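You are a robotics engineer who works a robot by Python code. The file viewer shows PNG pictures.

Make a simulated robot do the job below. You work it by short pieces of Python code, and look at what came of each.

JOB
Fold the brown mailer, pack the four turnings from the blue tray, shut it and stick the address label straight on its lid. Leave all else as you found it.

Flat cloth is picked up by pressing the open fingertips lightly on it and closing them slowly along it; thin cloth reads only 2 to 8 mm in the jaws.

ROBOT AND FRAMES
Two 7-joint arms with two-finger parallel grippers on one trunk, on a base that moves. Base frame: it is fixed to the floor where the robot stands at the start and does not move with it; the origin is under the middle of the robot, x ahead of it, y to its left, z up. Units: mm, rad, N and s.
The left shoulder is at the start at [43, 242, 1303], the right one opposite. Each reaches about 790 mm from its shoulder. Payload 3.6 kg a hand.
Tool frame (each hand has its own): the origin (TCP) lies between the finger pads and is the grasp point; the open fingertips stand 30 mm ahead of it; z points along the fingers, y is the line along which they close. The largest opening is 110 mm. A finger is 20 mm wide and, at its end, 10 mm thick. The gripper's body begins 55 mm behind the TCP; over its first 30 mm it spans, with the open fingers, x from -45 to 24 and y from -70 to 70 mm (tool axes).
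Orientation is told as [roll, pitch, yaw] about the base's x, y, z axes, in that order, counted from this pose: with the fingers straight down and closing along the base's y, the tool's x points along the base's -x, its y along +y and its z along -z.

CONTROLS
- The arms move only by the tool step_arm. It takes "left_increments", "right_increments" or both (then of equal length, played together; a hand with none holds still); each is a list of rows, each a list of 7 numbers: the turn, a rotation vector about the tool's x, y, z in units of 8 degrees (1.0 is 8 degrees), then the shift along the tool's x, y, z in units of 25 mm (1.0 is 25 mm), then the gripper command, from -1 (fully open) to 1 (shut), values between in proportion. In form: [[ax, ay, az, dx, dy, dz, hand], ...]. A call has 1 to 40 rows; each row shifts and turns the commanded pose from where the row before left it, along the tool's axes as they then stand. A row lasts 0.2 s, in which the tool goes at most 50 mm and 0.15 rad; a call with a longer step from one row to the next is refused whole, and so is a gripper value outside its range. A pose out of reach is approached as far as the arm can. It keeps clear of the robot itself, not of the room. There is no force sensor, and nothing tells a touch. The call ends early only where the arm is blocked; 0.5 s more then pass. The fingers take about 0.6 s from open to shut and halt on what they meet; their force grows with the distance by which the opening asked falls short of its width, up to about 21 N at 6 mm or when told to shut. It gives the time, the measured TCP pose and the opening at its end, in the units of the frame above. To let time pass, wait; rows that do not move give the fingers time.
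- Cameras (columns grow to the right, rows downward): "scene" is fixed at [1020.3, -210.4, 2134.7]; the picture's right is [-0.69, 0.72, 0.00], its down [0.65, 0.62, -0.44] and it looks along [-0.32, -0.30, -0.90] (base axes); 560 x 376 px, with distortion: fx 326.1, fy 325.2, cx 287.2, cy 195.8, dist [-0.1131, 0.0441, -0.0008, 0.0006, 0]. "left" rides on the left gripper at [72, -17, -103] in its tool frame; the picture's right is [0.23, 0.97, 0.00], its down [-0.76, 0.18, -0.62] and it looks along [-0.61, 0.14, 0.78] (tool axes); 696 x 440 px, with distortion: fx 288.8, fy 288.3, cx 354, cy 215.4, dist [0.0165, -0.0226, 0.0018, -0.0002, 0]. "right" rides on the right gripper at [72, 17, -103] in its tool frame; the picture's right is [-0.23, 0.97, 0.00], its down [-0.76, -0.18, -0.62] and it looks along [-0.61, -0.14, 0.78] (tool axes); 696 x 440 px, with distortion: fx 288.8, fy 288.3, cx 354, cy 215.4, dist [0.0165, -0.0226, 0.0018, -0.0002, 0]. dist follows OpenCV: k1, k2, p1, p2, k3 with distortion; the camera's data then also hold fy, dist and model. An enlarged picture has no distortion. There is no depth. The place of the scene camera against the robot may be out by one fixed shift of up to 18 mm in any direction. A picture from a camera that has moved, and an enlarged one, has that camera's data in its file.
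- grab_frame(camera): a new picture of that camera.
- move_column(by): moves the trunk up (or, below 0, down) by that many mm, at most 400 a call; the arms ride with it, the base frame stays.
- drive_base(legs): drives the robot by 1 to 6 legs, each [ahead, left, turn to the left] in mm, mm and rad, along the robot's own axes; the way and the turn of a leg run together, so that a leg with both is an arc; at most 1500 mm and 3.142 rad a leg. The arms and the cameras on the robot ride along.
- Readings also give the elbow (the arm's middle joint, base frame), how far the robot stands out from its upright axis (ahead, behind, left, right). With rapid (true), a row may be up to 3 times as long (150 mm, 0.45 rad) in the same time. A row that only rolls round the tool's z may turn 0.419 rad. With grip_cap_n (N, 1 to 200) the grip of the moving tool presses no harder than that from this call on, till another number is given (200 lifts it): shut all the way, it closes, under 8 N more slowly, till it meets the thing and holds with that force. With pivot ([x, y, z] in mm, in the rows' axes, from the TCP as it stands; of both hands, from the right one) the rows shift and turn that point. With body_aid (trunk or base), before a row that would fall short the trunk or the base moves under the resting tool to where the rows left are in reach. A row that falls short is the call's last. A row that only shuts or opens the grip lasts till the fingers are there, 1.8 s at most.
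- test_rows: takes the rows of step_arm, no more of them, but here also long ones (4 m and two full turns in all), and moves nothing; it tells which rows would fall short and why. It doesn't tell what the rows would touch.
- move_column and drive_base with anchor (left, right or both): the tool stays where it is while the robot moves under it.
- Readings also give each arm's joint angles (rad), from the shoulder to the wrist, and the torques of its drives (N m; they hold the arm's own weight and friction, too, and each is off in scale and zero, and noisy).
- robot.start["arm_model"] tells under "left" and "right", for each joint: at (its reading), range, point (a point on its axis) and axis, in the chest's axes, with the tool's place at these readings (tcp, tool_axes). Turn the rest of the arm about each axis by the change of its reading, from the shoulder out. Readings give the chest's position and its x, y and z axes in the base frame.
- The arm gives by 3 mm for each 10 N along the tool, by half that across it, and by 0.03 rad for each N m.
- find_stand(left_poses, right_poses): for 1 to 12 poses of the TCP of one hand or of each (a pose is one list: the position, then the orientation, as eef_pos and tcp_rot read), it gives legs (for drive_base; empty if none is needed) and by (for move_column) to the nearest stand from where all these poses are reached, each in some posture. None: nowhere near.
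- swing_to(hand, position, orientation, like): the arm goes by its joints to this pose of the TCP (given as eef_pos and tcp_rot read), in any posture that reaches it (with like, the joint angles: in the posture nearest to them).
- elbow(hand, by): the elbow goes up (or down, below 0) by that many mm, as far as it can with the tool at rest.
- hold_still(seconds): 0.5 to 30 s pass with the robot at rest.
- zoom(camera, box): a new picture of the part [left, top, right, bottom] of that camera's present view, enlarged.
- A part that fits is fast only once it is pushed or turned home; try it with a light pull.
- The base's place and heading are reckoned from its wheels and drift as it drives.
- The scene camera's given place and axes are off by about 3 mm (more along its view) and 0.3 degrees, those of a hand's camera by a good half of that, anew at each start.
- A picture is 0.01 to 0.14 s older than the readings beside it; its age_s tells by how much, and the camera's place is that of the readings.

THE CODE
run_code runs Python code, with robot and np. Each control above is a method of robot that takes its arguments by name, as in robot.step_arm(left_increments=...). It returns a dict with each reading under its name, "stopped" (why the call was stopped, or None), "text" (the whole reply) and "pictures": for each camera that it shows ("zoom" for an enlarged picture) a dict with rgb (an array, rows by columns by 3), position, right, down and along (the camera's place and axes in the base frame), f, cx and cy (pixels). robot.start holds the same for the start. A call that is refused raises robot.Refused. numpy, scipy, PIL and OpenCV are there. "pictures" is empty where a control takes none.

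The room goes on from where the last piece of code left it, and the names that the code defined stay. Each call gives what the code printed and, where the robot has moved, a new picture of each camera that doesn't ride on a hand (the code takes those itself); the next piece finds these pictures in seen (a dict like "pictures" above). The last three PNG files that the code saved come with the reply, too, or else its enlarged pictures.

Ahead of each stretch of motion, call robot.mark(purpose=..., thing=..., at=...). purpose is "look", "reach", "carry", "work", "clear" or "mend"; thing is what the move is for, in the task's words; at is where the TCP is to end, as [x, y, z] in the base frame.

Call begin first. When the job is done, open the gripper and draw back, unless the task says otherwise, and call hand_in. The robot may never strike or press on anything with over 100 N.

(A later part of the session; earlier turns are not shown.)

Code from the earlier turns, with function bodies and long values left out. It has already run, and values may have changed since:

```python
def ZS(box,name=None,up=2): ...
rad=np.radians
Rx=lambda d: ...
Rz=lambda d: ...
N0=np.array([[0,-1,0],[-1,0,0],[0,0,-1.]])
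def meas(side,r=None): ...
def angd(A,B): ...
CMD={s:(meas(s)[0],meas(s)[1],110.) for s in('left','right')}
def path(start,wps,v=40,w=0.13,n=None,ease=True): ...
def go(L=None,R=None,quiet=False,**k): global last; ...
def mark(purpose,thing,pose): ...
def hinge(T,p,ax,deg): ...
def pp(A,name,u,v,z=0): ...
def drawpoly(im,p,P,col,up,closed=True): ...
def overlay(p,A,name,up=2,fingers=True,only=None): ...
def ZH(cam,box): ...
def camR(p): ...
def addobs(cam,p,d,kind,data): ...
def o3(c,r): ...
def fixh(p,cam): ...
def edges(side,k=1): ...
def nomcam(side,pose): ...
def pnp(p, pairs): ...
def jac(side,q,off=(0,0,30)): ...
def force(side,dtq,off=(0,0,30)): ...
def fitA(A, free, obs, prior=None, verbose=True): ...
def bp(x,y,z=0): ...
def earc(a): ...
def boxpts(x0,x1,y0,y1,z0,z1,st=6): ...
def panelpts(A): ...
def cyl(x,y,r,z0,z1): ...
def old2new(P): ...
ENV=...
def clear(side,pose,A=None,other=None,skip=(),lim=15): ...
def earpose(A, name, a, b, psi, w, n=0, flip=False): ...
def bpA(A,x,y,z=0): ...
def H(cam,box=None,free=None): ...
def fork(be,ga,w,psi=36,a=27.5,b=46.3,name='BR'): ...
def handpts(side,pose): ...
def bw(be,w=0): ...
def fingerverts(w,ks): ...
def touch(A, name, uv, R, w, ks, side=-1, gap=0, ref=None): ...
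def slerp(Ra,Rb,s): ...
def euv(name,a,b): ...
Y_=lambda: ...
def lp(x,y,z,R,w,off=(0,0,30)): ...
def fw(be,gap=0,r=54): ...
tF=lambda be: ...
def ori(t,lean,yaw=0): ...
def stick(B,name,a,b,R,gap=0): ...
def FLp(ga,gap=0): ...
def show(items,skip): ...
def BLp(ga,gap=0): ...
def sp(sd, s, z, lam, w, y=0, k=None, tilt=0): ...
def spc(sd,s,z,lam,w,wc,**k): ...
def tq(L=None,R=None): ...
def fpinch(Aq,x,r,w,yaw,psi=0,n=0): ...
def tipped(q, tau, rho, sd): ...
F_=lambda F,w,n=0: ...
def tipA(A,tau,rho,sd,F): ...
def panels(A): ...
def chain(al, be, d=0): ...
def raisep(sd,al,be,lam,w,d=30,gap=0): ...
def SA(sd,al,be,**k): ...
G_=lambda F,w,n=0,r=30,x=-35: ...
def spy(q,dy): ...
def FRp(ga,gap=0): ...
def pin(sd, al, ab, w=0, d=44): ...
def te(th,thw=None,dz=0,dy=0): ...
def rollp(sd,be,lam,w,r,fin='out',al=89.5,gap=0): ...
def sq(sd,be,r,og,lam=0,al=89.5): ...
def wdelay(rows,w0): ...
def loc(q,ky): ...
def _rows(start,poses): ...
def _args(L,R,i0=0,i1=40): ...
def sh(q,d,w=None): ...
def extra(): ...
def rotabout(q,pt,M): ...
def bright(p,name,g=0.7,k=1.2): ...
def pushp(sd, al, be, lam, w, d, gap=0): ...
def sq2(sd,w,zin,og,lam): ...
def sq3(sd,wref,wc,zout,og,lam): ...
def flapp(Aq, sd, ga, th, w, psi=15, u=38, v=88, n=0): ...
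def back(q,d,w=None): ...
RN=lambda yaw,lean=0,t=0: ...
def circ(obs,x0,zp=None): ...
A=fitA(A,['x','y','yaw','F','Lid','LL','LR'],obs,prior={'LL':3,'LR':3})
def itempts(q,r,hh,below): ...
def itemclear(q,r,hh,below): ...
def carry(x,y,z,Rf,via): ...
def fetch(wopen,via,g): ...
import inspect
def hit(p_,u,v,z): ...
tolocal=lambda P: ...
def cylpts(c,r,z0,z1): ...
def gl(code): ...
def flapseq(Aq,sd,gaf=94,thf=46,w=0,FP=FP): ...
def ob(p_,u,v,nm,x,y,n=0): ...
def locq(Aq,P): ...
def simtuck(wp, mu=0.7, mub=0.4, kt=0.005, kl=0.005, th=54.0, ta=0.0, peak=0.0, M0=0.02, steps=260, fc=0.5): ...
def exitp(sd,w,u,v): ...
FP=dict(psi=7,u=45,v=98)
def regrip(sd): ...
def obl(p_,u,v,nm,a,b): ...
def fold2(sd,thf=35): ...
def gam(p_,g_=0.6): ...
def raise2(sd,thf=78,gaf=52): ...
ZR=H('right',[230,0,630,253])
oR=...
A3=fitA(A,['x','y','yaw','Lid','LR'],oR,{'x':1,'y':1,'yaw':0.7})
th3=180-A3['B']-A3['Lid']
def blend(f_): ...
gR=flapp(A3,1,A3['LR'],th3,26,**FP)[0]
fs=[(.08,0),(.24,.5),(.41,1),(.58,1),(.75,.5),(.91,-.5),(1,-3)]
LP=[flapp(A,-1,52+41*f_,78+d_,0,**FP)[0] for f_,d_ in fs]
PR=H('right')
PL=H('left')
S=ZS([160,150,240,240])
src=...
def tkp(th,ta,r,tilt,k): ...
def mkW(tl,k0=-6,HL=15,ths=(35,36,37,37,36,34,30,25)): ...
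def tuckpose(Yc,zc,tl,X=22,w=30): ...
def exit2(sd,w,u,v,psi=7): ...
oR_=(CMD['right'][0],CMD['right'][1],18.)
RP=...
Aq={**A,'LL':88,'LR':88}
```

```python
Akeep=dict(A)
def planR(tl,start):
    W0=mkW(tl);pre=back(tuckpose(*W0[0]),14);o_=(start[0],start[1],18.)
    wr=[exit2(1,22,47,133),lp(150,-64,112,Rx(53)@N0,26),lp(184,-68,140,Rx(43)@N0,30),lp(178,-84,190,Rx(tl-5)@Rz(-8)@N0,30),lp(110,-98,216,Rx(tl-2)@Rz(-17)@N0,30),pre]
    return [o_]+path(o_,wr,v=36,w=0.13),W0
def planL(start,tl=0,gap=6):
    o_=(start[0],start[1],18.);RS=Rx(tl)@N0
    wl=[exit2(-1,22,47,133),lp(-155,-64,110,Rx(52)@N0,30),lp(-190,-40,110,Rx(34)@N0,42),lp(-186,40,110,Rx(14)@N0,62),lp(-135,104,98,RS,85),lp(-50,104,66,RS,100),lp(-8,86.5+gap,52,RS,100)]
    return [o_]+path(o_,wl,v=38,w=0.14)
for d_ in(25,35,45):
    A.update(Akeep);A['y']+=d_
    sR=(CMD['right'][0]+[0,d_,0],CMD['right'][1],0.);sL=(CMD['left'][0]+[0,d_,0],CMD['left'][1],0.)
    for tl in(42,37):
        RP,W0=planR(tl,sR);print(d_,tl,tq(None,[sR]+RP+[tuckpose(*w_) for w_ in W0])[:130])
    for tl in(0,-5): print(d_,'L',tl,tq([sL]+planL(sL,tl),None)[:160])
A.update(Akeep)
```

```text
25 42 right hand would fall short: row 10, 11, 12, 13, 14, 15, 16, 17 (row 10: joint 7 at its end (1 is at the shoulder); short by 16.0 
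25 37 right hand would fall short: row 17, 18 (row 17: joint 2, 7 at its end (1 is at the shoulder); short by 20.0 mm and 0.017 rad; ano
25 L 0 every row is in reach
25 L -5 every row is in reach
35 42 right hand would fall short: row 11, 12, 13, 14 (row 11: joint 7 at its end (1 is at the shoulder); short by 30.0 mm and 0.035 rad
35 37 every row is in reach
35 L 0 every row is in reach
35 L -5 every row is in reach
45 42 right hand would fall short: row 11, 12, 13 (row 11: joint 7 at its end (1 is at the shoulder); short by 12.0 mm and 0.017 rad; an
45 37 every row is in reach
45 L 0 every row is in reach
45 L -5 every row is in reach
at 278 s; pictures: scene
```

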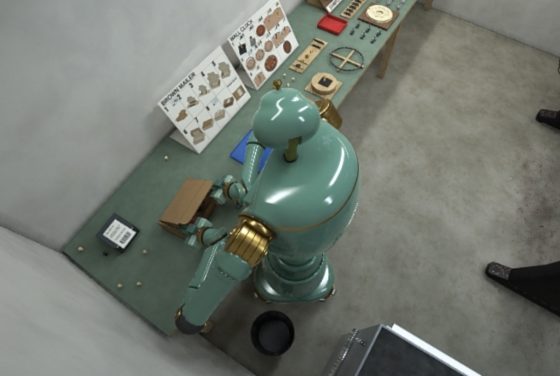

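```python
def tuckpose(Yc,zc,tl,X=20,w=30): return lp(X,Yc,zc,Rx(tl)@Rz(17)@N0,w)
def planR(tl,start):
    W0=mkW(tl);pre=back(tuckpose(*W0[0]),12);o_=(start[0],start[1],18.)
    wr=[exit2(1,22,47,133),lp(150,-64,112,Rx(54)@N0,26),lp(184,-68,140,Rx(45)@Rz(3)@N0,30),lp(178,-84,190,Rx(tl-3)@Rz(10)@N0,30),lp(110,-98,218,Rx(tl-1)@Rz(17)@N0,30),pre]
    return [o_]+path(o_,wr,v=36,w=0.13),W0
for d_ in(25,32,40):
    A.update(Akeep);A['y']+=d_
    sR=(CMD['right'][0]+[0,d_,0],CMD['right'][1],0.);sL=(CMD['left'][0]+[0,d_,0],CMD['left'][1],0.)
    for tl in(46,42):
        RP,W0=planR(tl,sR);print(d_,tl,tq(None,[sR]+RP+[tuckpose(*w_) for w_ in W0])[:130])
d_=35;A.update(Akeep);A['y']+=d_
sR=(CMD['right'][0]+[0,d_,0],CMD['right'][1],0.);sL=(CMD['left'][0]+[0,d_,0],CMD['left'][1],0.)
RP,W0=planR(42,sR);Aq={**A,'LL':88,'LR':88}
for q in RP+[tuckpose(*W0[0])]: print(loc(q,0),clear('right',q,Aq,sL,lim=12))
for q in planL(sL,-3): print(loc(q,0),clear('left',q,Aq,tuckpose(*W0[0]),lim=14))
print({k_:(v_.min(0).round(),v_.max(0).round()) for k_,v_ in ENV.items()})
A.update(Akeep)
```

```text
25 46 right hand would fall short: row 10, 11, 12, 13, 14, 15, 16, 17, 18, 19, 20 (row 10: the arm would meet the robot's body; short by
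25 42 right hand would fall short: row 12, 13, 14 (row 12: the arm would meet the robot's body; short by 35.0 mm and 0.0 rad; another po
32 46 right hand would fall short: row 10, 11, 12, 13, 14, 15, 16, 17, 18, 19 (row 10: the arm would meet the robot's body; short by 5.0
32 42 every row is in reach
40 46 right hand would fall short: row 12, 13, 14 (row 12: the arm would meet the robot's body; short by 23.0 mm and 0.0 rad; another po
40 42 every row is in reach
[103.  -31.4  88.6] ['f+-LR 11', 'f--SR 8', 'f--TR 8', 'f--IR 8', 'f--LR 3', 'body-Tuck 7']
[101.8 -50.7  98.9] ['f--LR 3']
[114.4 -62.3 108.8] ['f+-LR 9']
[151.2 -64.1 112.3] []
[180.4 -67.1 131.2] []
[182.8 -72.2 160.5] []
[177.9 -84.1 190.2] []
[155.4 -91.8 207.4] []
[118.2 -97.1 217.5] []
[  86.2 -100.1  217.6] []
[  53.6 -101.8  213.9] []
[  30.2 -101.7  207.5] []
[  20.  -101.4  203.4] ['f+-Tuck 12', 'f--Tuck 12']
[ 20.  -93.3 194.5] ['f+-Tuck -0', 'f--Tuck 1']
[-103.   -31.4   88.6] ['f+-FL 13', 'f+-SL 8', 'f+-TL 8', 'f+-IL 8', 'f+-LL 3', 'f--LL 11', 'body-Tuck 7']
[-103.4  -51.   100.1] ['f+-LL 5', 'f--LL 12']
[-118.4  -64.5  108.9] ['f--LL 10']
[-158.1  -63.8  110.1] []
[-177.8  -56.2  110.2] []
[-189.1  -42.8  110. ] []
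[-191.1  -21.6  110.1] []
[-189.2   13.2  110.3] []
[-184.6   46.2  109.7] []
[-166.8   79.7  105.9] []
[-141.2  102.5   99.7] []
[-113.6  106.6   90.5] []
[-77.1 106.5  76.2] []
[-41.4 102.5  63. ] []
[-18.   96.   55.2] ['f+-B 10', 'f+-Lid 11', 'f--B 10', 'f--Lid 11']
[-8.  92.5 52. ] ['f+-B 7', 'f+-Lid 8', 'f--B 7', 'f--Lid 8']
{'tray': (array([ 298., -100.,   -3.]), array([483., 102.,  10.])), 'sheet': (array([232., 230.,   0.]), array([652., 339., 260.])), 'peg1': (array([122., 331.,  -3.]), array([140., 349.,  32.])), 'peg2': (array([-271.,  103.,   -3.]), array([-253.,  121.,   32.])), 'disp': (array([-315.,  195.,   -3.]), array([-200.,  330.,   60.])), 'peg3': (array([-384.,   36.,   -3.]), array([-366.,   54.,   32.]))}
at 278 s; pictures: scene
```

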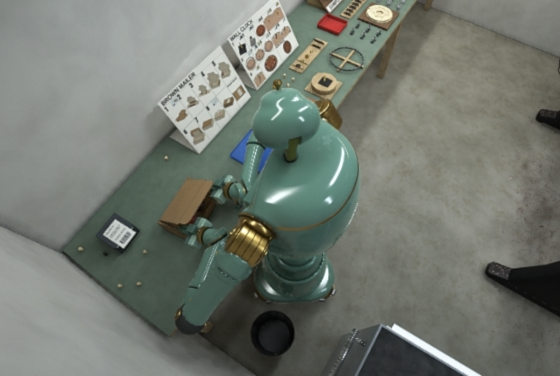

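```python
d_=36;A.update(Akeep);A['y']+=d_
sl_=lambda s_,f_:(CMD[s_][0]+[0,d_*f_,0],CMD[s_][1],0.)
LP=[sl_('left',f_) for f_ in(.15,.5,.85,1)];RP0=[sl_('right',f_) for f_ in(.15,.5,.85,1)]
RP,W0=planR(41,RP0[-1])
t=tq(LP,RP0+RP);print(t)
if t.startswith('every'):
    mark('work','slide the mailer back to make room for the tuck',RP0[-1])
    go(LP,RP0)
    mark('reach','front tuck of the lid',RP[-1])
    go(None,RP)
    PR=H('right');PL=H('left')
    overlay(gam(PR,.8),A,'a.png',only=('Lid','LR','LL','B','F','SR','SL','Tuck'));overlay(gam(PL),A,'c.png',only=('Lid','LR','LL','B','F','SR','SL'))
    S=ZS([150,145,230,235]);overlay(gam(S,.7),A,'b.png',only=('Lid','LR','LL','Tuck','F'))
```

```text
every row is in reach
left tcp [-108.    27.8  101.9] tip [-112.    54.1   88. ] err [ 0.5 -0.6 -0.7] rot err [ 0.4 -0.   0.3] w 2.2 / 0.0 elbow [-336. -260.  262.]
   q [0.531, 0.955, -1.337, 2.229, 0.002, -1.539, 2.114] tq [8.07, 4.46, 3.5, 4.97, -0.76, 0.05, 0.03]
right tcp [ 93.9  56.  103.7] tip [90.5 82.2 89.6] err [-1.1 -1.   1.1] rot err [-0.1 -0.1 -0.1] w 2.1 / 0.0 elbow [389. -41. 261.]
   q [1.058, 0.148, -1.864, 1.824, 0.55, -2.046, 2.557] tq [10.25, -3.47, 5.89, 2.8, -0.42, 0.15, -0.1]
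t 279.4 stopped None chest [ 151.  -338.1  439.4]
left tcp [-107.9   28.1  102.3] tip [-111.7   54.3   88.3] err [ 0.6 -0.3 -0.3] rot err [ 0.2  0.2 -0.1] w 2.2 / 0.0 elbow [-337. -259.  262.]
   q [0.534, 0.956, -1.335, 2.232, 0.012, -1.539, 2.105] tq [6.96, 5.74, 3.58, 3.83, -0.53, -0.21, 0.18]
right tcp [ 21.  -16.8 225.6] tip [ 18.4   2.6 202.8] err [-0.8  0.  -0.5] rot err [-0.3 -0.2 -0.1] w 29.2 / 30.0 elbow [293.  -6. 372.]
   q [1.41, -0.138, -1.651, 1.916, 1.581, -2.389, 2.494] tq [10.6, -1.77, 7.22, 1.38, -0.64, -0.35, -0.05]
t 282.7 stopped None chest [ 151.1 -337.8  439.1]
at 283 s; pictures: scene, a.png, c.png, b.png
```

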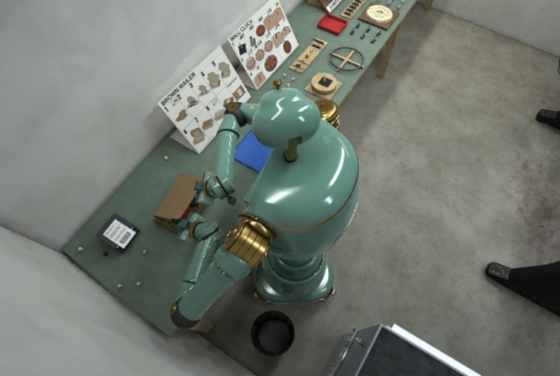

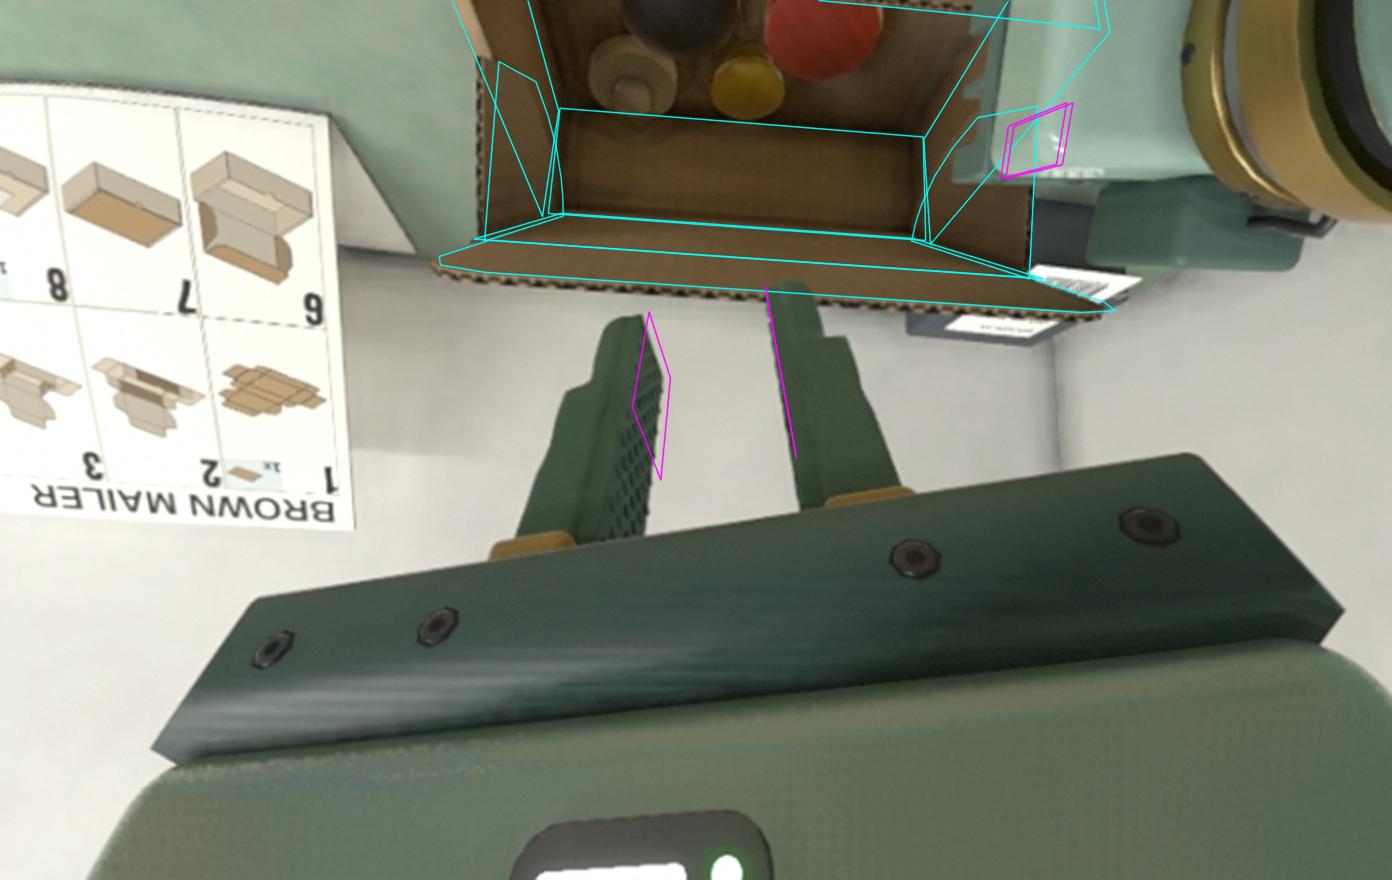

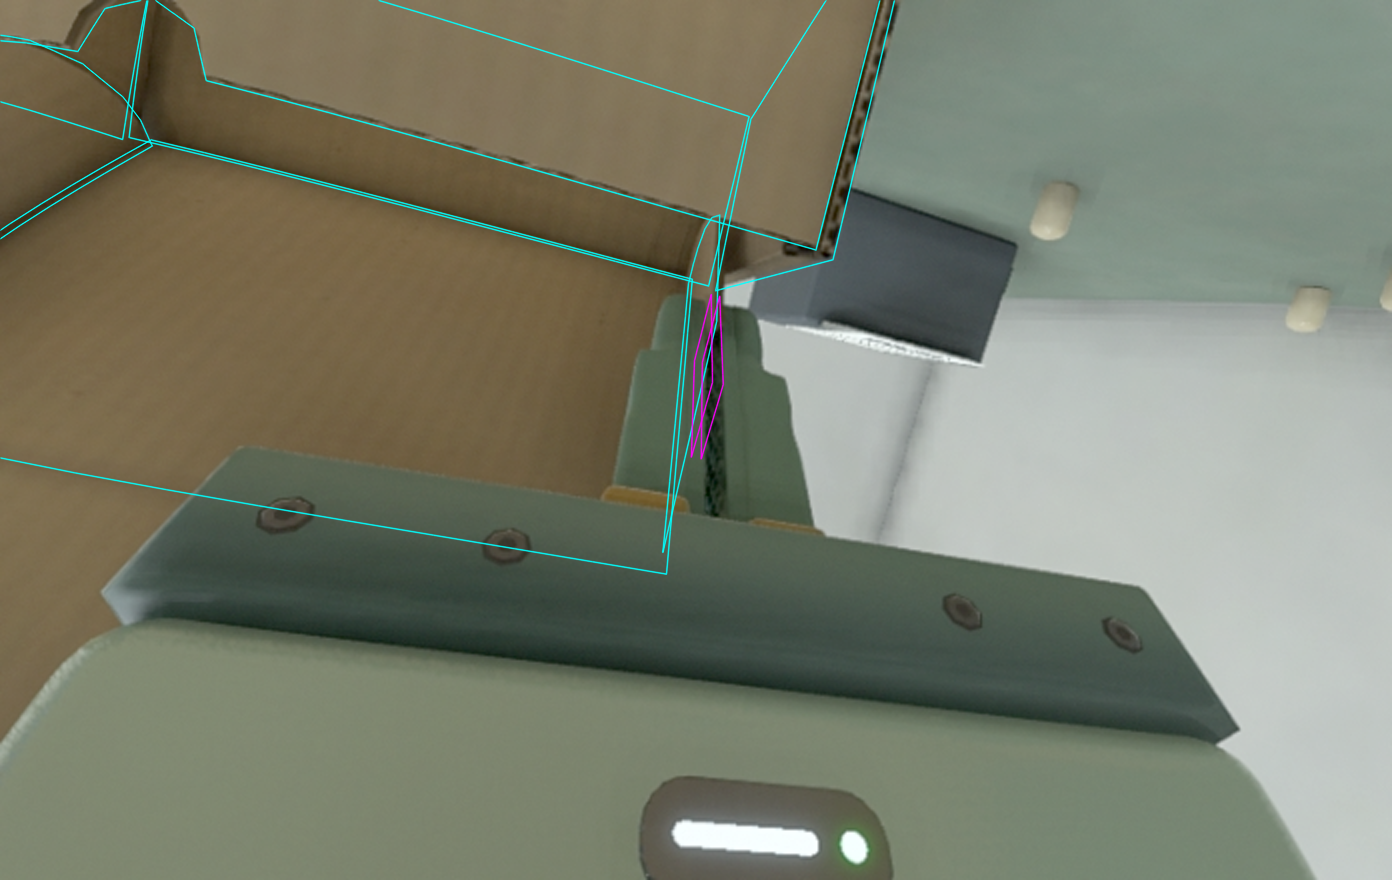

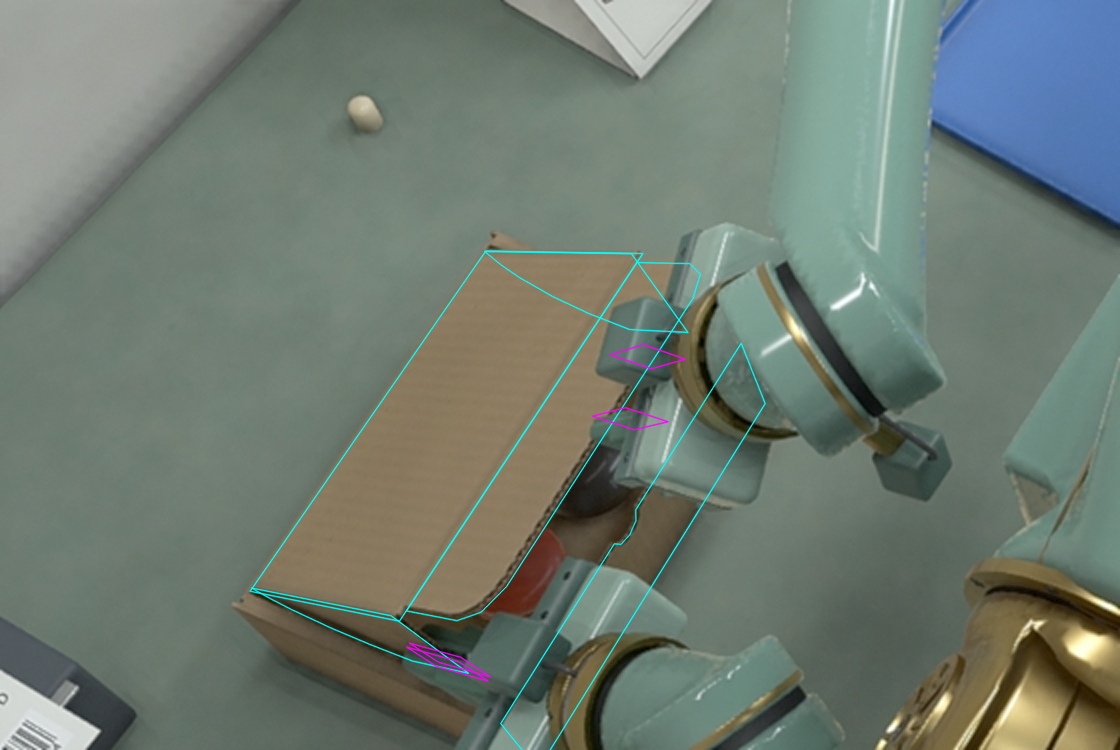

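```python
ZR=H('right',[200,20,580,200]);overlay(gam(ZR,.7),A,'a.png',only=('Lid','B','F','Tuck'))
oT=[obl(PR,490,279,'Tuck',(-79,355.3,-1.25),(79,355.3,-1.25)),obl(PR,1060,316,'Tuck',(-79,355.3,-1.25),(79,355.3,-1.25)),
    obl(S,585,452,'Tuck',(-79,355.3,-1.25),(79,355.3,-1.25)),obl(S,510,574,'Tuck',(-79,355.3,-1.25),(79,355.3,-1.25)),
    ob(S,398,619,'Lid',-105.3,290.3,-1.25),ob(S,640,254,'Lid',105.3,290.3,-1.25),ob(S,486,250,'Lid',105.3,145.2,-2.5),ob(S,250,590,'Lid',-105.3,145.2,-2.5),
    obl(PL,230,84,'F',(-100,-145.5,-1.25),(100,-145.5,-1.25)),obl(PL,780,238,'F',(-100,-145.5,-1.25),(100,-145.5,-1.25))]
A2=fitA(A,['x','y','yaw','Lid','Tuck'],oT,{'x':1,'Tuck':1})
```

```text
{'x': -15.0, 'y': 98.0, 'yaw': 7.9, 'Lid': 54.7, 'Tuck': -0.0} res [-0.6 -1.   1.7  0.1 -0.6  0.1 -0.   1.2 -0.2  0.3 -0.2  0.5  0.3 -0.4  0.7  0.4  0.3  0.3]
at 283 s; pictures: a.png
```

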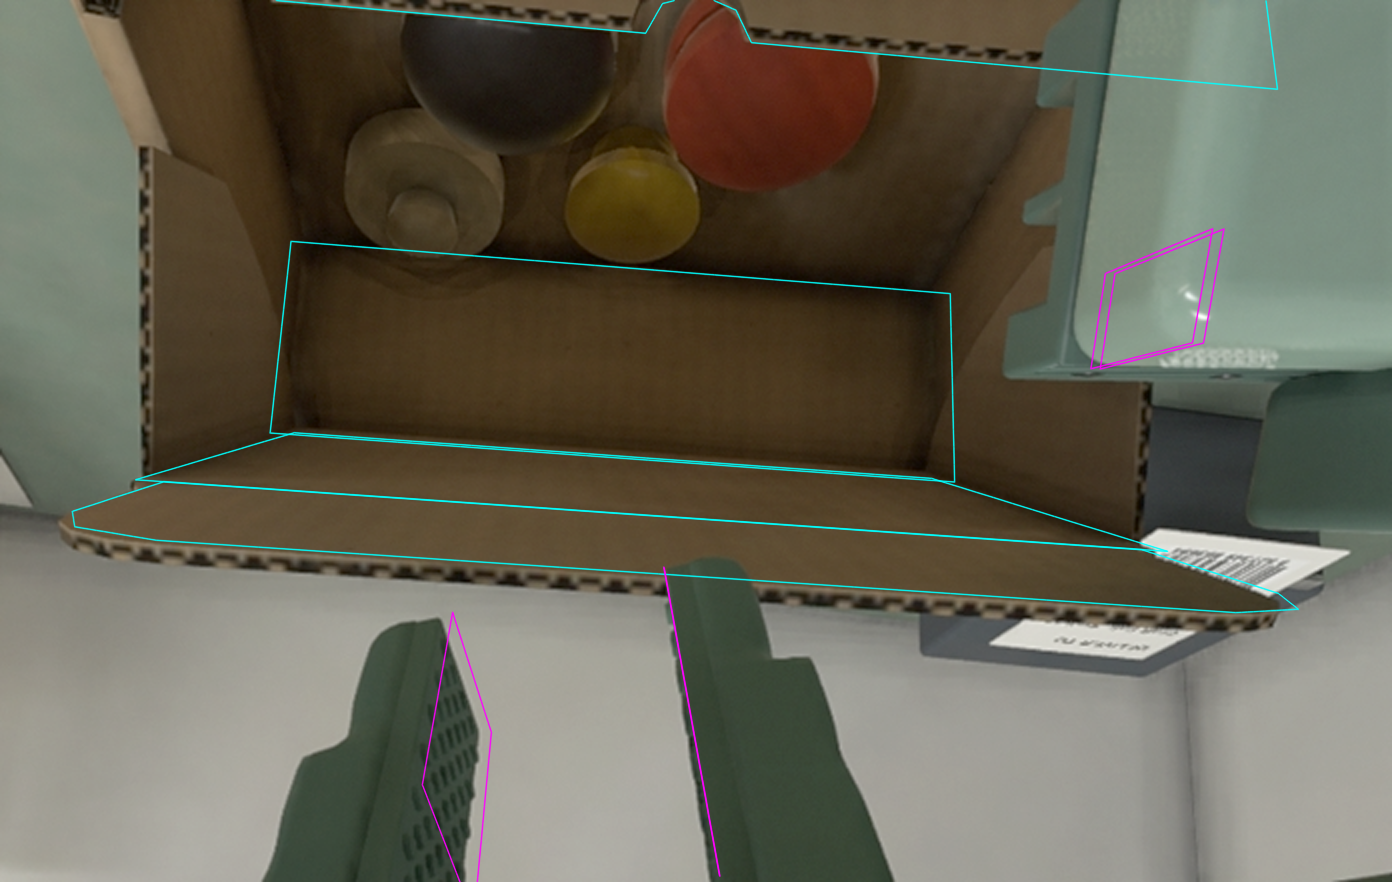

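```python
A.update(A2)
cpose=tuckpose(*tkp(35.5,1.5,65,41,-5))
mark('reach','front tuck of the lid',cpose)
go(None,path(CMD['right'],[cpose],n=2,ease=False),quiet=True)
oL_=(CMD['left'][0],CMD['left'][1],18.)
go([oL_],None)
ZR=H('right',[200,20,580,200]);overlay(gam(ZR,.7),A,'a.png',only=('Lid','B','F','Tuck'))
S=ZS([150,145,230,235]);overlay(gam(S,.7),A,'b.png',only=('Lid','LR','LL','Tuck','F'))
```

```text
left tcp [-107.9   27.8  102.1] tip [-111.8   54.    88. ] err [ 0.6 -0.6 -0.5] rot err [ 0.   0.1 -0. ] w 18.2 / 18.0 elbow [-338. -262.  259.]
   q [0.534, 0.958, -1.333, 2.236, 0.014, -1.543, 2.105] tq [7.32, 5.96, 3.91, 4.49, -0.82, -0.36, 0.07]
right tcp [ 19.1 -10.8 216.7] tip [ 16.4   8.5 193.9] err [-1.3  1.1  0.2] rot err [-0.4 -0.2  0.1] w 29.2 / 30.0 elbow [300. -12. 360.]
   q [1.368, -0.129, -1.648, 1.899, 1.524, -2.375, 2.449] tq [10.94, -2.73, 7.07, 1.36, -0.57, -0.43, -0.02]
t 284.2 stopped None chest [ 151.5 -337.2  439.4]
at 284 s; pictures: scene, a.png, b.png
```

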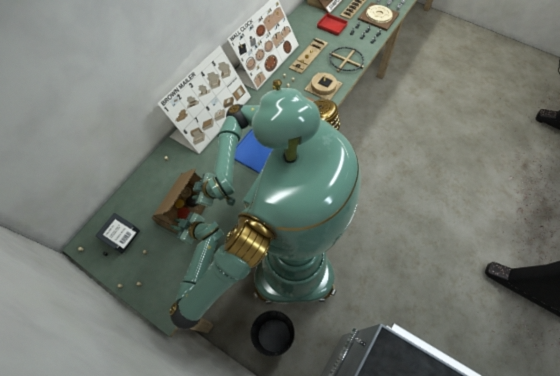

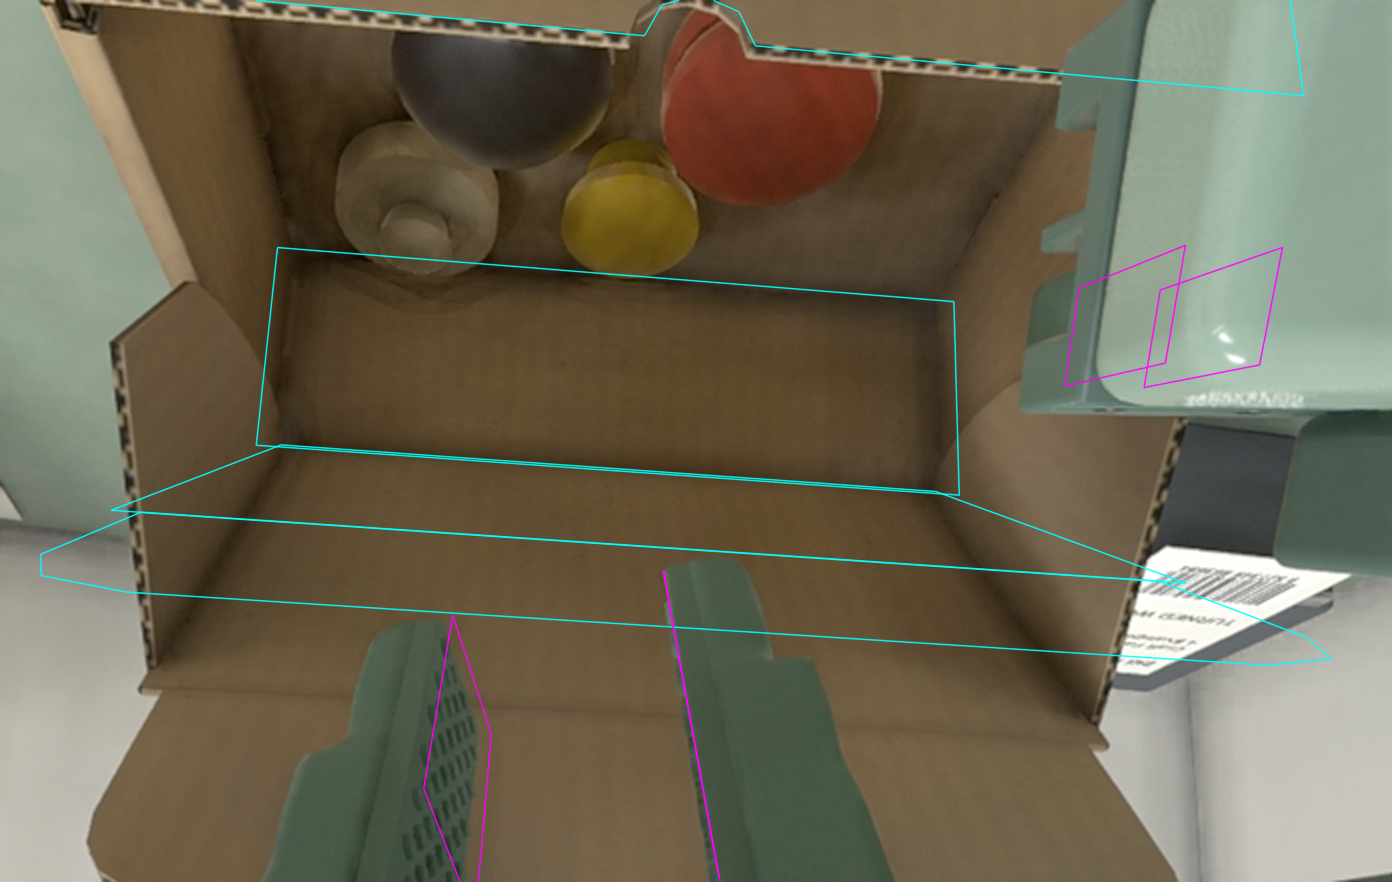

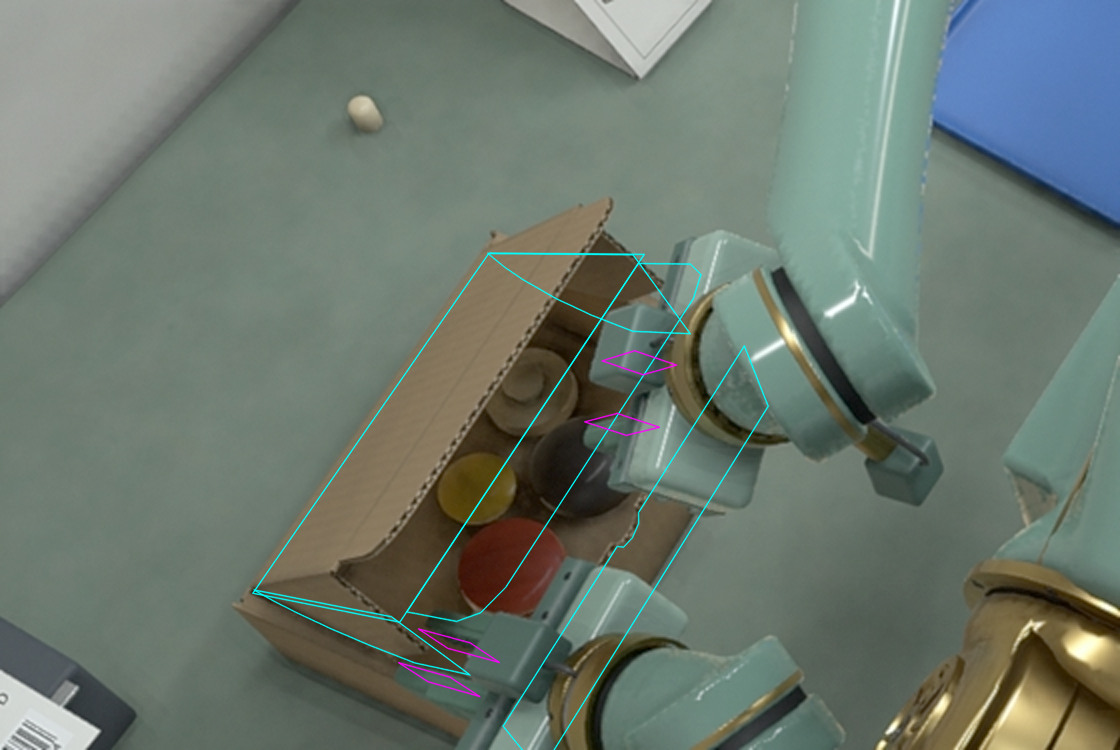

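```python
PR=H('right')
oT=[ob(ZR,146,686,'Lid',105.3,290.3,-1.25),ob(ZR,1102,742,'Lid',-105.3,290.3,-1.25),ob(ZR,116,345,'LR',166.3,261.6,-1.25),ob(ZR,189,282,'LR',166.3,209.2,-1.25),
    obl(S,560,290,'Tuck',(-79,355.3,-1.25),(79,355.3,-1.25)),obl(S,400,525,'Tuck',(-79,355.3,-1.25),(79,355.3,-1.25)),ob(S,335,572,'Lid',-105.3,290.3,-1.25),
    ob(ZR,629,44,'F',10.1,-145.5,-1.25),ob(ZR,746,53,'F',-10.1,-145.5,-1.25),obl(ZR,250,11,'F',(-100,-145.5,-1.25),(100,-145.5,-1.25)),obl(ZR,1040,74,'F',(-100,-145.5,-1.25),(100,-145.5,-1.25)),
    obl(ZR,900,305,'B',(-105,74.4),(105,74.4))]
A2=fitA({**A,'Lid':41,'LR':86,'LL':86},['x','y','yaw','Lid','Tuck','LR','B','F'],oT,{'x':2,'Tuck':2,'B':1,'F':1})
print(180-A2['B']-A2['Lid'])
overlay(gam(PR,.7),A2,'a.png',only=('Lid','B','F','Tuck','LR','LL'));overlay(gam(S,.7),A2,'b.png',only=('Lid','LR','LL','Tuck','F'))
PL=H('left');overlay(gam(PL),A2,'c.png',only=('Lid','LR','LL','B','F','SR','SL'))
```

```text
{'x': -14.0, 'y': 101.9, 'yaw': 8.2, 'Lid': 41.7, 'Tuck': -0.9, 'LR': 88.1, 'B': 89.5, 'F': 87.4} res [ 2.  -0.3  0.3 -1.  -0.7  0.3  0.1 -0.3 -0.4 -0.1  0.7  0.9 -0.4  0.6 -1.3  0.6  0.2 -0.5 -0.2 -0.   0.6  0.2 -0.   0.  -0.7  0.4]
48.761650605486395
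at 284 s; pictures: a.png, b.png, c.png
```

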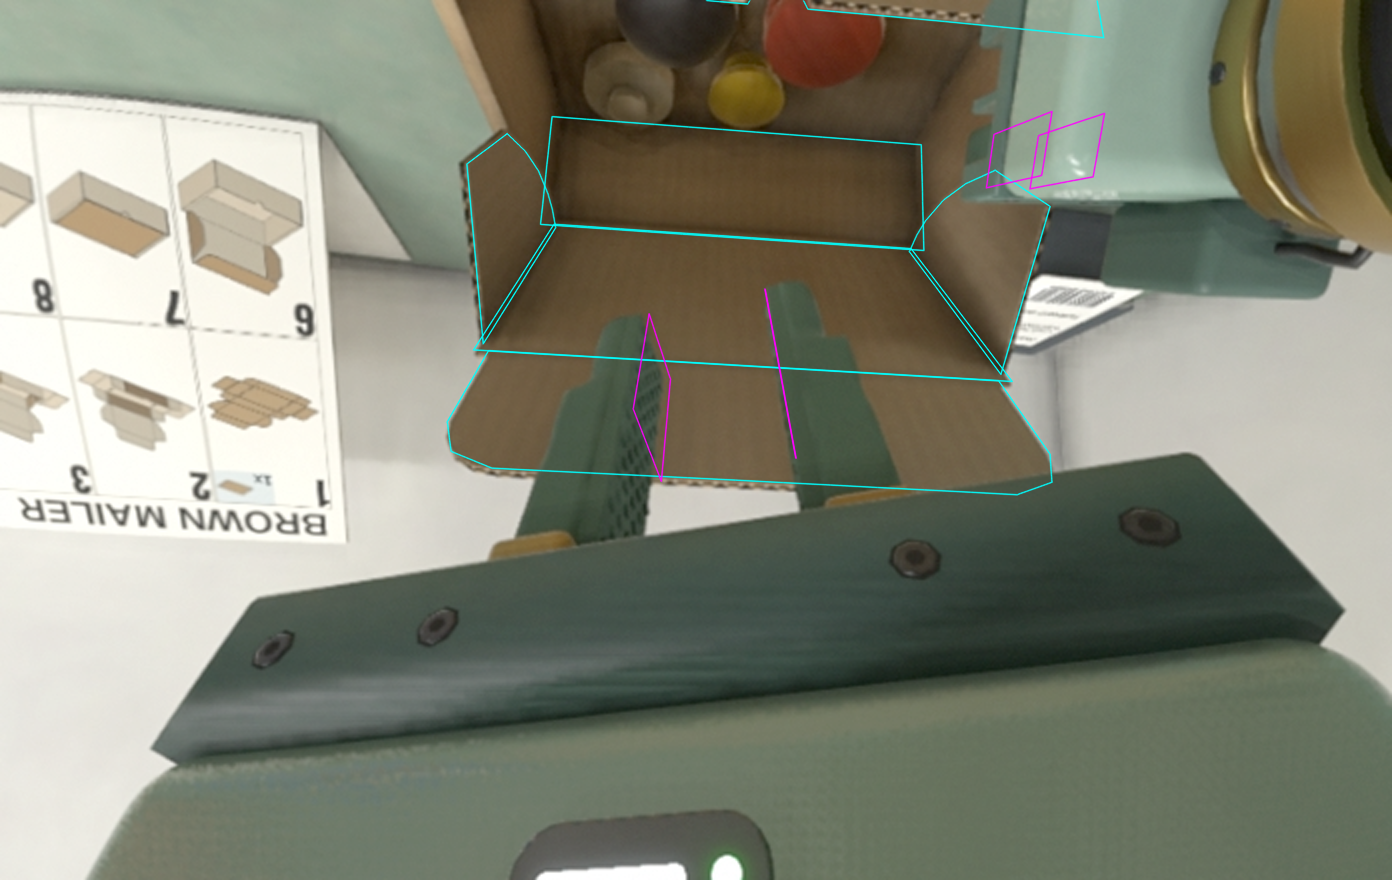

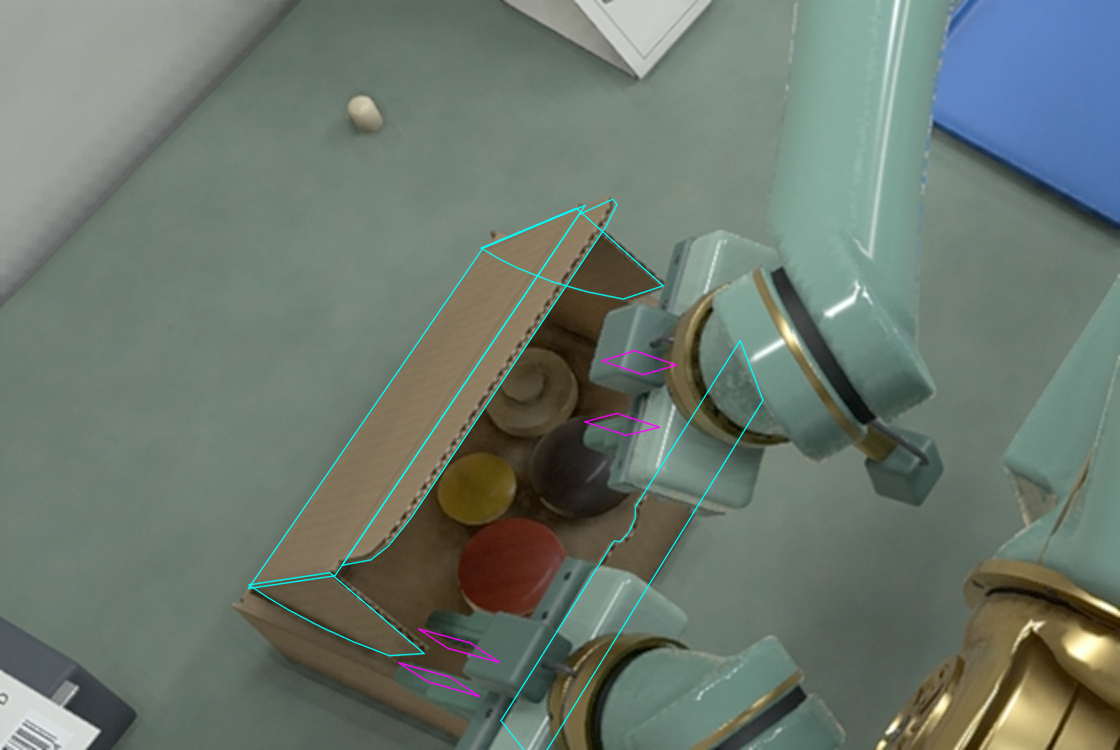

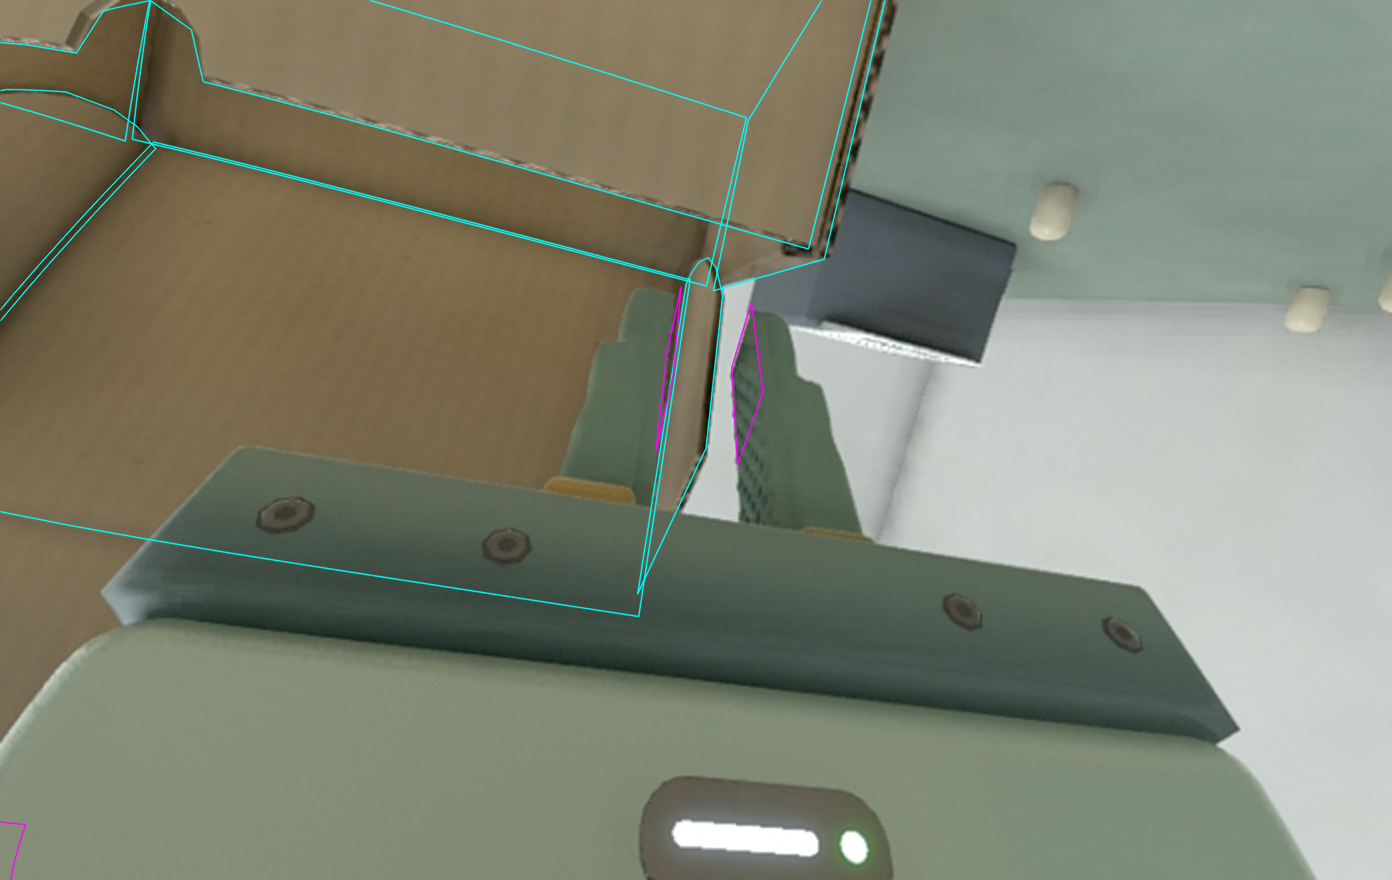

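```python
A.update(A2);A.update(y=101.2,LL=86,LR=87)
src=inspect.getsource(simtuck) if False else src
src2=src.replace('rt=Mt-kt*(ta-fc*peak)-M0*min(1,ta/3)','rt=Mt-kt*(ta-max(0,.62*(peak-14)))').replace('rl=Ml+0.025-kl*(92-th-fc*lidpk)','rl=Ml+0.02-kl*(90-th-.62*(lidpk-14))').replace('lidpk=max(lidpk,92-th)','lidpk=max(lidpk,90-th)')
exec(src2)
SCH=[(48.8,-2,8),(48,7,14),(46.5,16,22),(44.5,28,30),(42.5,42,37),(40.5,57,41),(38.5,72,41),(37,85,35),(35,97,27),(33,106,19),(30,108,12),(26,108,6)]
def mkW2(k0=-7,HL=15):
    r2=65-(HL-k0);return [tkp(th_,ta,65,tl,k0) if ta-th_<tl else tkp(th_,ta,r2,tl,HL) for th_,ta,tl in SCH]
W0=mkW2();print(np.round(W0).tolist())
for mu,mub,kt in[(.8,.25,.005),(.45,.25,.005),(.3,.25,.005),(.45,.18,.005),(.45,.25,.007),(.45,.25,.0035)]:
    o=simtuck(W0,mu,mub,kt,th=48.8,steps=70,lidpk0=55);print(' ',mu,mub,kt,[(a[0],a[1],a[3]) for a in o],o[-1][4:])
RS=Rx(-3)@N0
wl=[lp(-106,-50,96,Y_().T@CMD['left'][1],24),lp(-158,-56,104,Rx(52)@N0,32),lp(-192,-36,108,Rx(34)@N0,42),lp(-188,40,110,Rx(14)@N0,62),lp(-140,106,98,Rx(-6)@N0,85),lp(-50,104,66,Rx(-6)@N0,100),lp(-8,91,52,Rx(-6)@N0,100)]
LP=path(CMD['left'],wl,v=38,w=0.14)
pre=back(tuckpose(*W0[0]),6)
RP=path(CMD['right'],[tuckpose(-98,215,33),tuckpose(-84,246,18),pre],v=25,w=0.1)
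for i,q in enumerate(LP): print(loc(q,0),clear('left',q,A,RP[min(i,len(RP)-1)],lim=12))
for q in RP: print('R',loc(q,0),clear('right',q,A,None,lim=12))
print(tq(LP,RP+[tuckpose(*w_) for w_ in W0]))
```

```text
[[-55.0, 230.0, 8.0], [-65.0, 222.0, 14.0], [-75.0, 211.0, 22.0], [-86.0, 194.0, 30.0], [-93.0, 173.0, 37.0], [-94.0, 150.0, 41.0], [-90.0, 129.0, 41.0], [-84.0, 117.0, 35.0], [-80.0, 108.0, 27.0], [-76.0, 102.0, 19.0], [-77.0, 97.0, 12.0], [-79.0, 89.0, 6.0]]
  0.8 0.25 0.005 [(48, 8, 65), (46, 14, 65), (44, 26, 65), (42, 41, 65), (40, 56, 65), (39, 71, 65), (37, 83, 43), (35, 95, 43), (33, 104, 44), (30, 106, 44), (26, 106, 44)] ([5.2, -2.8], [-69.0, 69.0])
  0.45 0.25 0.005 [(48, 8, 65), (46, 14, 65), (44, 26, 65), (42, 41, 65), (41, 56, 65), (39, 71, 65), (37, 83, 43), (35, 95, 44), (33, 104, 44), (30, 106, 44), (26, 106, 44)] ([5.1, -2.8], [-69.0, 70.0])
  0.3 0.25 0.005 [(48, 8, 65), (46, 14, 65), (44, 25, 65), (42, 40, 65), (40, 55, 65), (38, 70, 65), (36, 82, 41), (35, 94, 42), (33, 103, 42), (31, 106, 47), (31, 107, 56)] ([3.9, -2.4], [-66.0, 82.0])
  0.45 0.18 0.005 [(48, 7, 65), (46, 13, 65), (44, 25, 65), (42, 41, 65), (40, 56, 65), (39, 71, 65), (37, 83, 43), (35, 95, 43), (33, 104, 44), (30, 106, 44), (26, 106, 44)] ([5.2, -2.5], [-69.0, 69.0])
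  0.45 0.25 0.007 [(48, 7, 65), (45, 11, 65), (43, 23, 65), (42, 40, 65), (40, 55, 65), (38, 71, 65), (37, 82, 43), (35, 94, 43), (33, 103, 44), (30, 105, 44), (26, 105, 44)] ([7.3, -3.1], [-70.0, 70.0])
  0.45 0.25 0.0035 [(49, 8, 65), (47, 16, 65), (45, 28, 65), (43, 42, 65), (41, 57, 65), (39, 72, 65), (37, 84, 44), (35, 96, 44), (34, 104, 44), (33, 107, 50), (33, 108, 60)] ([2.5, -2.0], [-65.0, 85.0])
[-105.9  -49.5   95.6] ['f+-LL 10']
[-138.8  -56.2  102. ] ['f--LL 6']
[-168.3  -54.5  105.2] []
[-184.9  -46.   107. ] []
[-192.4  -34.2  108.1] []
[-192.8   -9.1  109.4] []
[-190.    25.2  110.2] []
[-183.2   56.1  108.9] []
[-164.6   88.3  104.5] []
[-141.9  105.8   98.6] []
[-114.2  108.1   89.1] []
[-76.6 106.8  75.4] []
[-40.9 102.3  62.9] []
[-17.8  94.9  55.2] ['f+-B 9', 'f+-Lid 10', 'f--B 9', 'f--Lid 10']
[-8. 91. 52.] ['f+-B 5', 'f+-Lid 7', 'f--B 5', 'f--Lid 7']
R [ 18.9 -97.9 201. ] []
R [ 20.  -98.  214.1] []
R [ 20.2 -96.1 227.5] []
R [ 20.1 -91.2 240.4] []
R [ 20.  -84.2 246. ] []
R [ 20.  -72.8 243.7] []
R [ 20.  -61.4 239.2] ['f+-Tuck 10', 'f--Tuck 10']
R [ 20.  -56.  236.2] ['f+-Tuck 6', 'f--Tuck 7']
every row is in reach
at 284 s; pictures: scene
```

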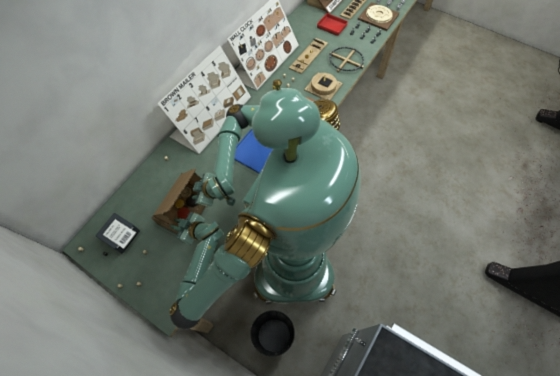

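```python
wl=[lp(-106,-57,98,Y_().T@CMD['left'][1],24),lp(-158,-62,103,Rx(52)@N0,32),lp(-192,-36,108,Rx(34)@N0,42),lp(-188,40,110,Rx(14)@N0,62),lp(-140,106,98,Rx(-6)@N0,85),lp(-50,104,66,Rx(-6)@N0,100),lp(-8,91,52,Rx(-6)@N0,100)]
LP=path(CMD['left'],wl,v=38,w=0.14)
RP=path(CMD['right'],[tuckpose(-98,215,33),tuckpose(-84,246,18),pre],v=25,w=0.1,n=len(LP))
for a_,b_ in list(zip(LP,RP))[:4]: print(loc(a_,0),clear('left',a_,A,b_,lim=12))
t=tq(LP,RP);print(t)
if t.startswith('every'):
    mark('reach','back wall of the mailer, as a stop for the tuck',LP[-1])
    go(LP,RP)
    PR=H('right');PL=H('left')
    overlay(gam(PR,.8),A,'a.png',only=('Lid','LR','LL','B','F','Tuck'));overlay(gam(PL,.8),A,'c.png',only=('Lid','B','Tuck'))
    S=ZS([150,145,230,235]);overlay(gam(S,.7),A,'b.png',only=('Lid','LR','LL','Tuck','F'))
```

```text
[-105.2  -51.1   95.2] ['f+-LL 9']
[-125.8  -62.   100.9] ['f--LL 10']
[-161.6  -61.7  103.4] []
[-179.8  -53.9  105.8] []
every row is in reach
left tcp [-32.8 192.6  83.2] tip [-32.4 189.7  53.3] err [ 2.5 -0.7  1.4] rot err [0.4 0.2 0. ] w 99.8 / 100.0 elbow [-150.  -53.  326.]
   q [1.232, 0.199, -1.293, 0.812, 1.791, -1.834, 1.218] tq [18.82, -0.37, 3.94, 1.98, 0.0, 0.04, 0.03]
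right tcp [ 11.7  45.1 266.9] tip [ 11.2  49.  237.2] err [-2.6  0.7  1. ] rot err [-0.5 -0.2 -0.1] w 29.2 / 30.0 elbow [295.  -6. 382.]
   q [1.422, -0.145, -1.278, 1.428, 2.026, -2.323, 1.965] tq [14.44, -2.11, 6.88, 1.61, -0.13, -0.03, -0.04]
t 287.8 stopped None chest [ 151.7 -336.8  439.3]
at 288 s; pictures: scene, a.png, c.png, b.png
```

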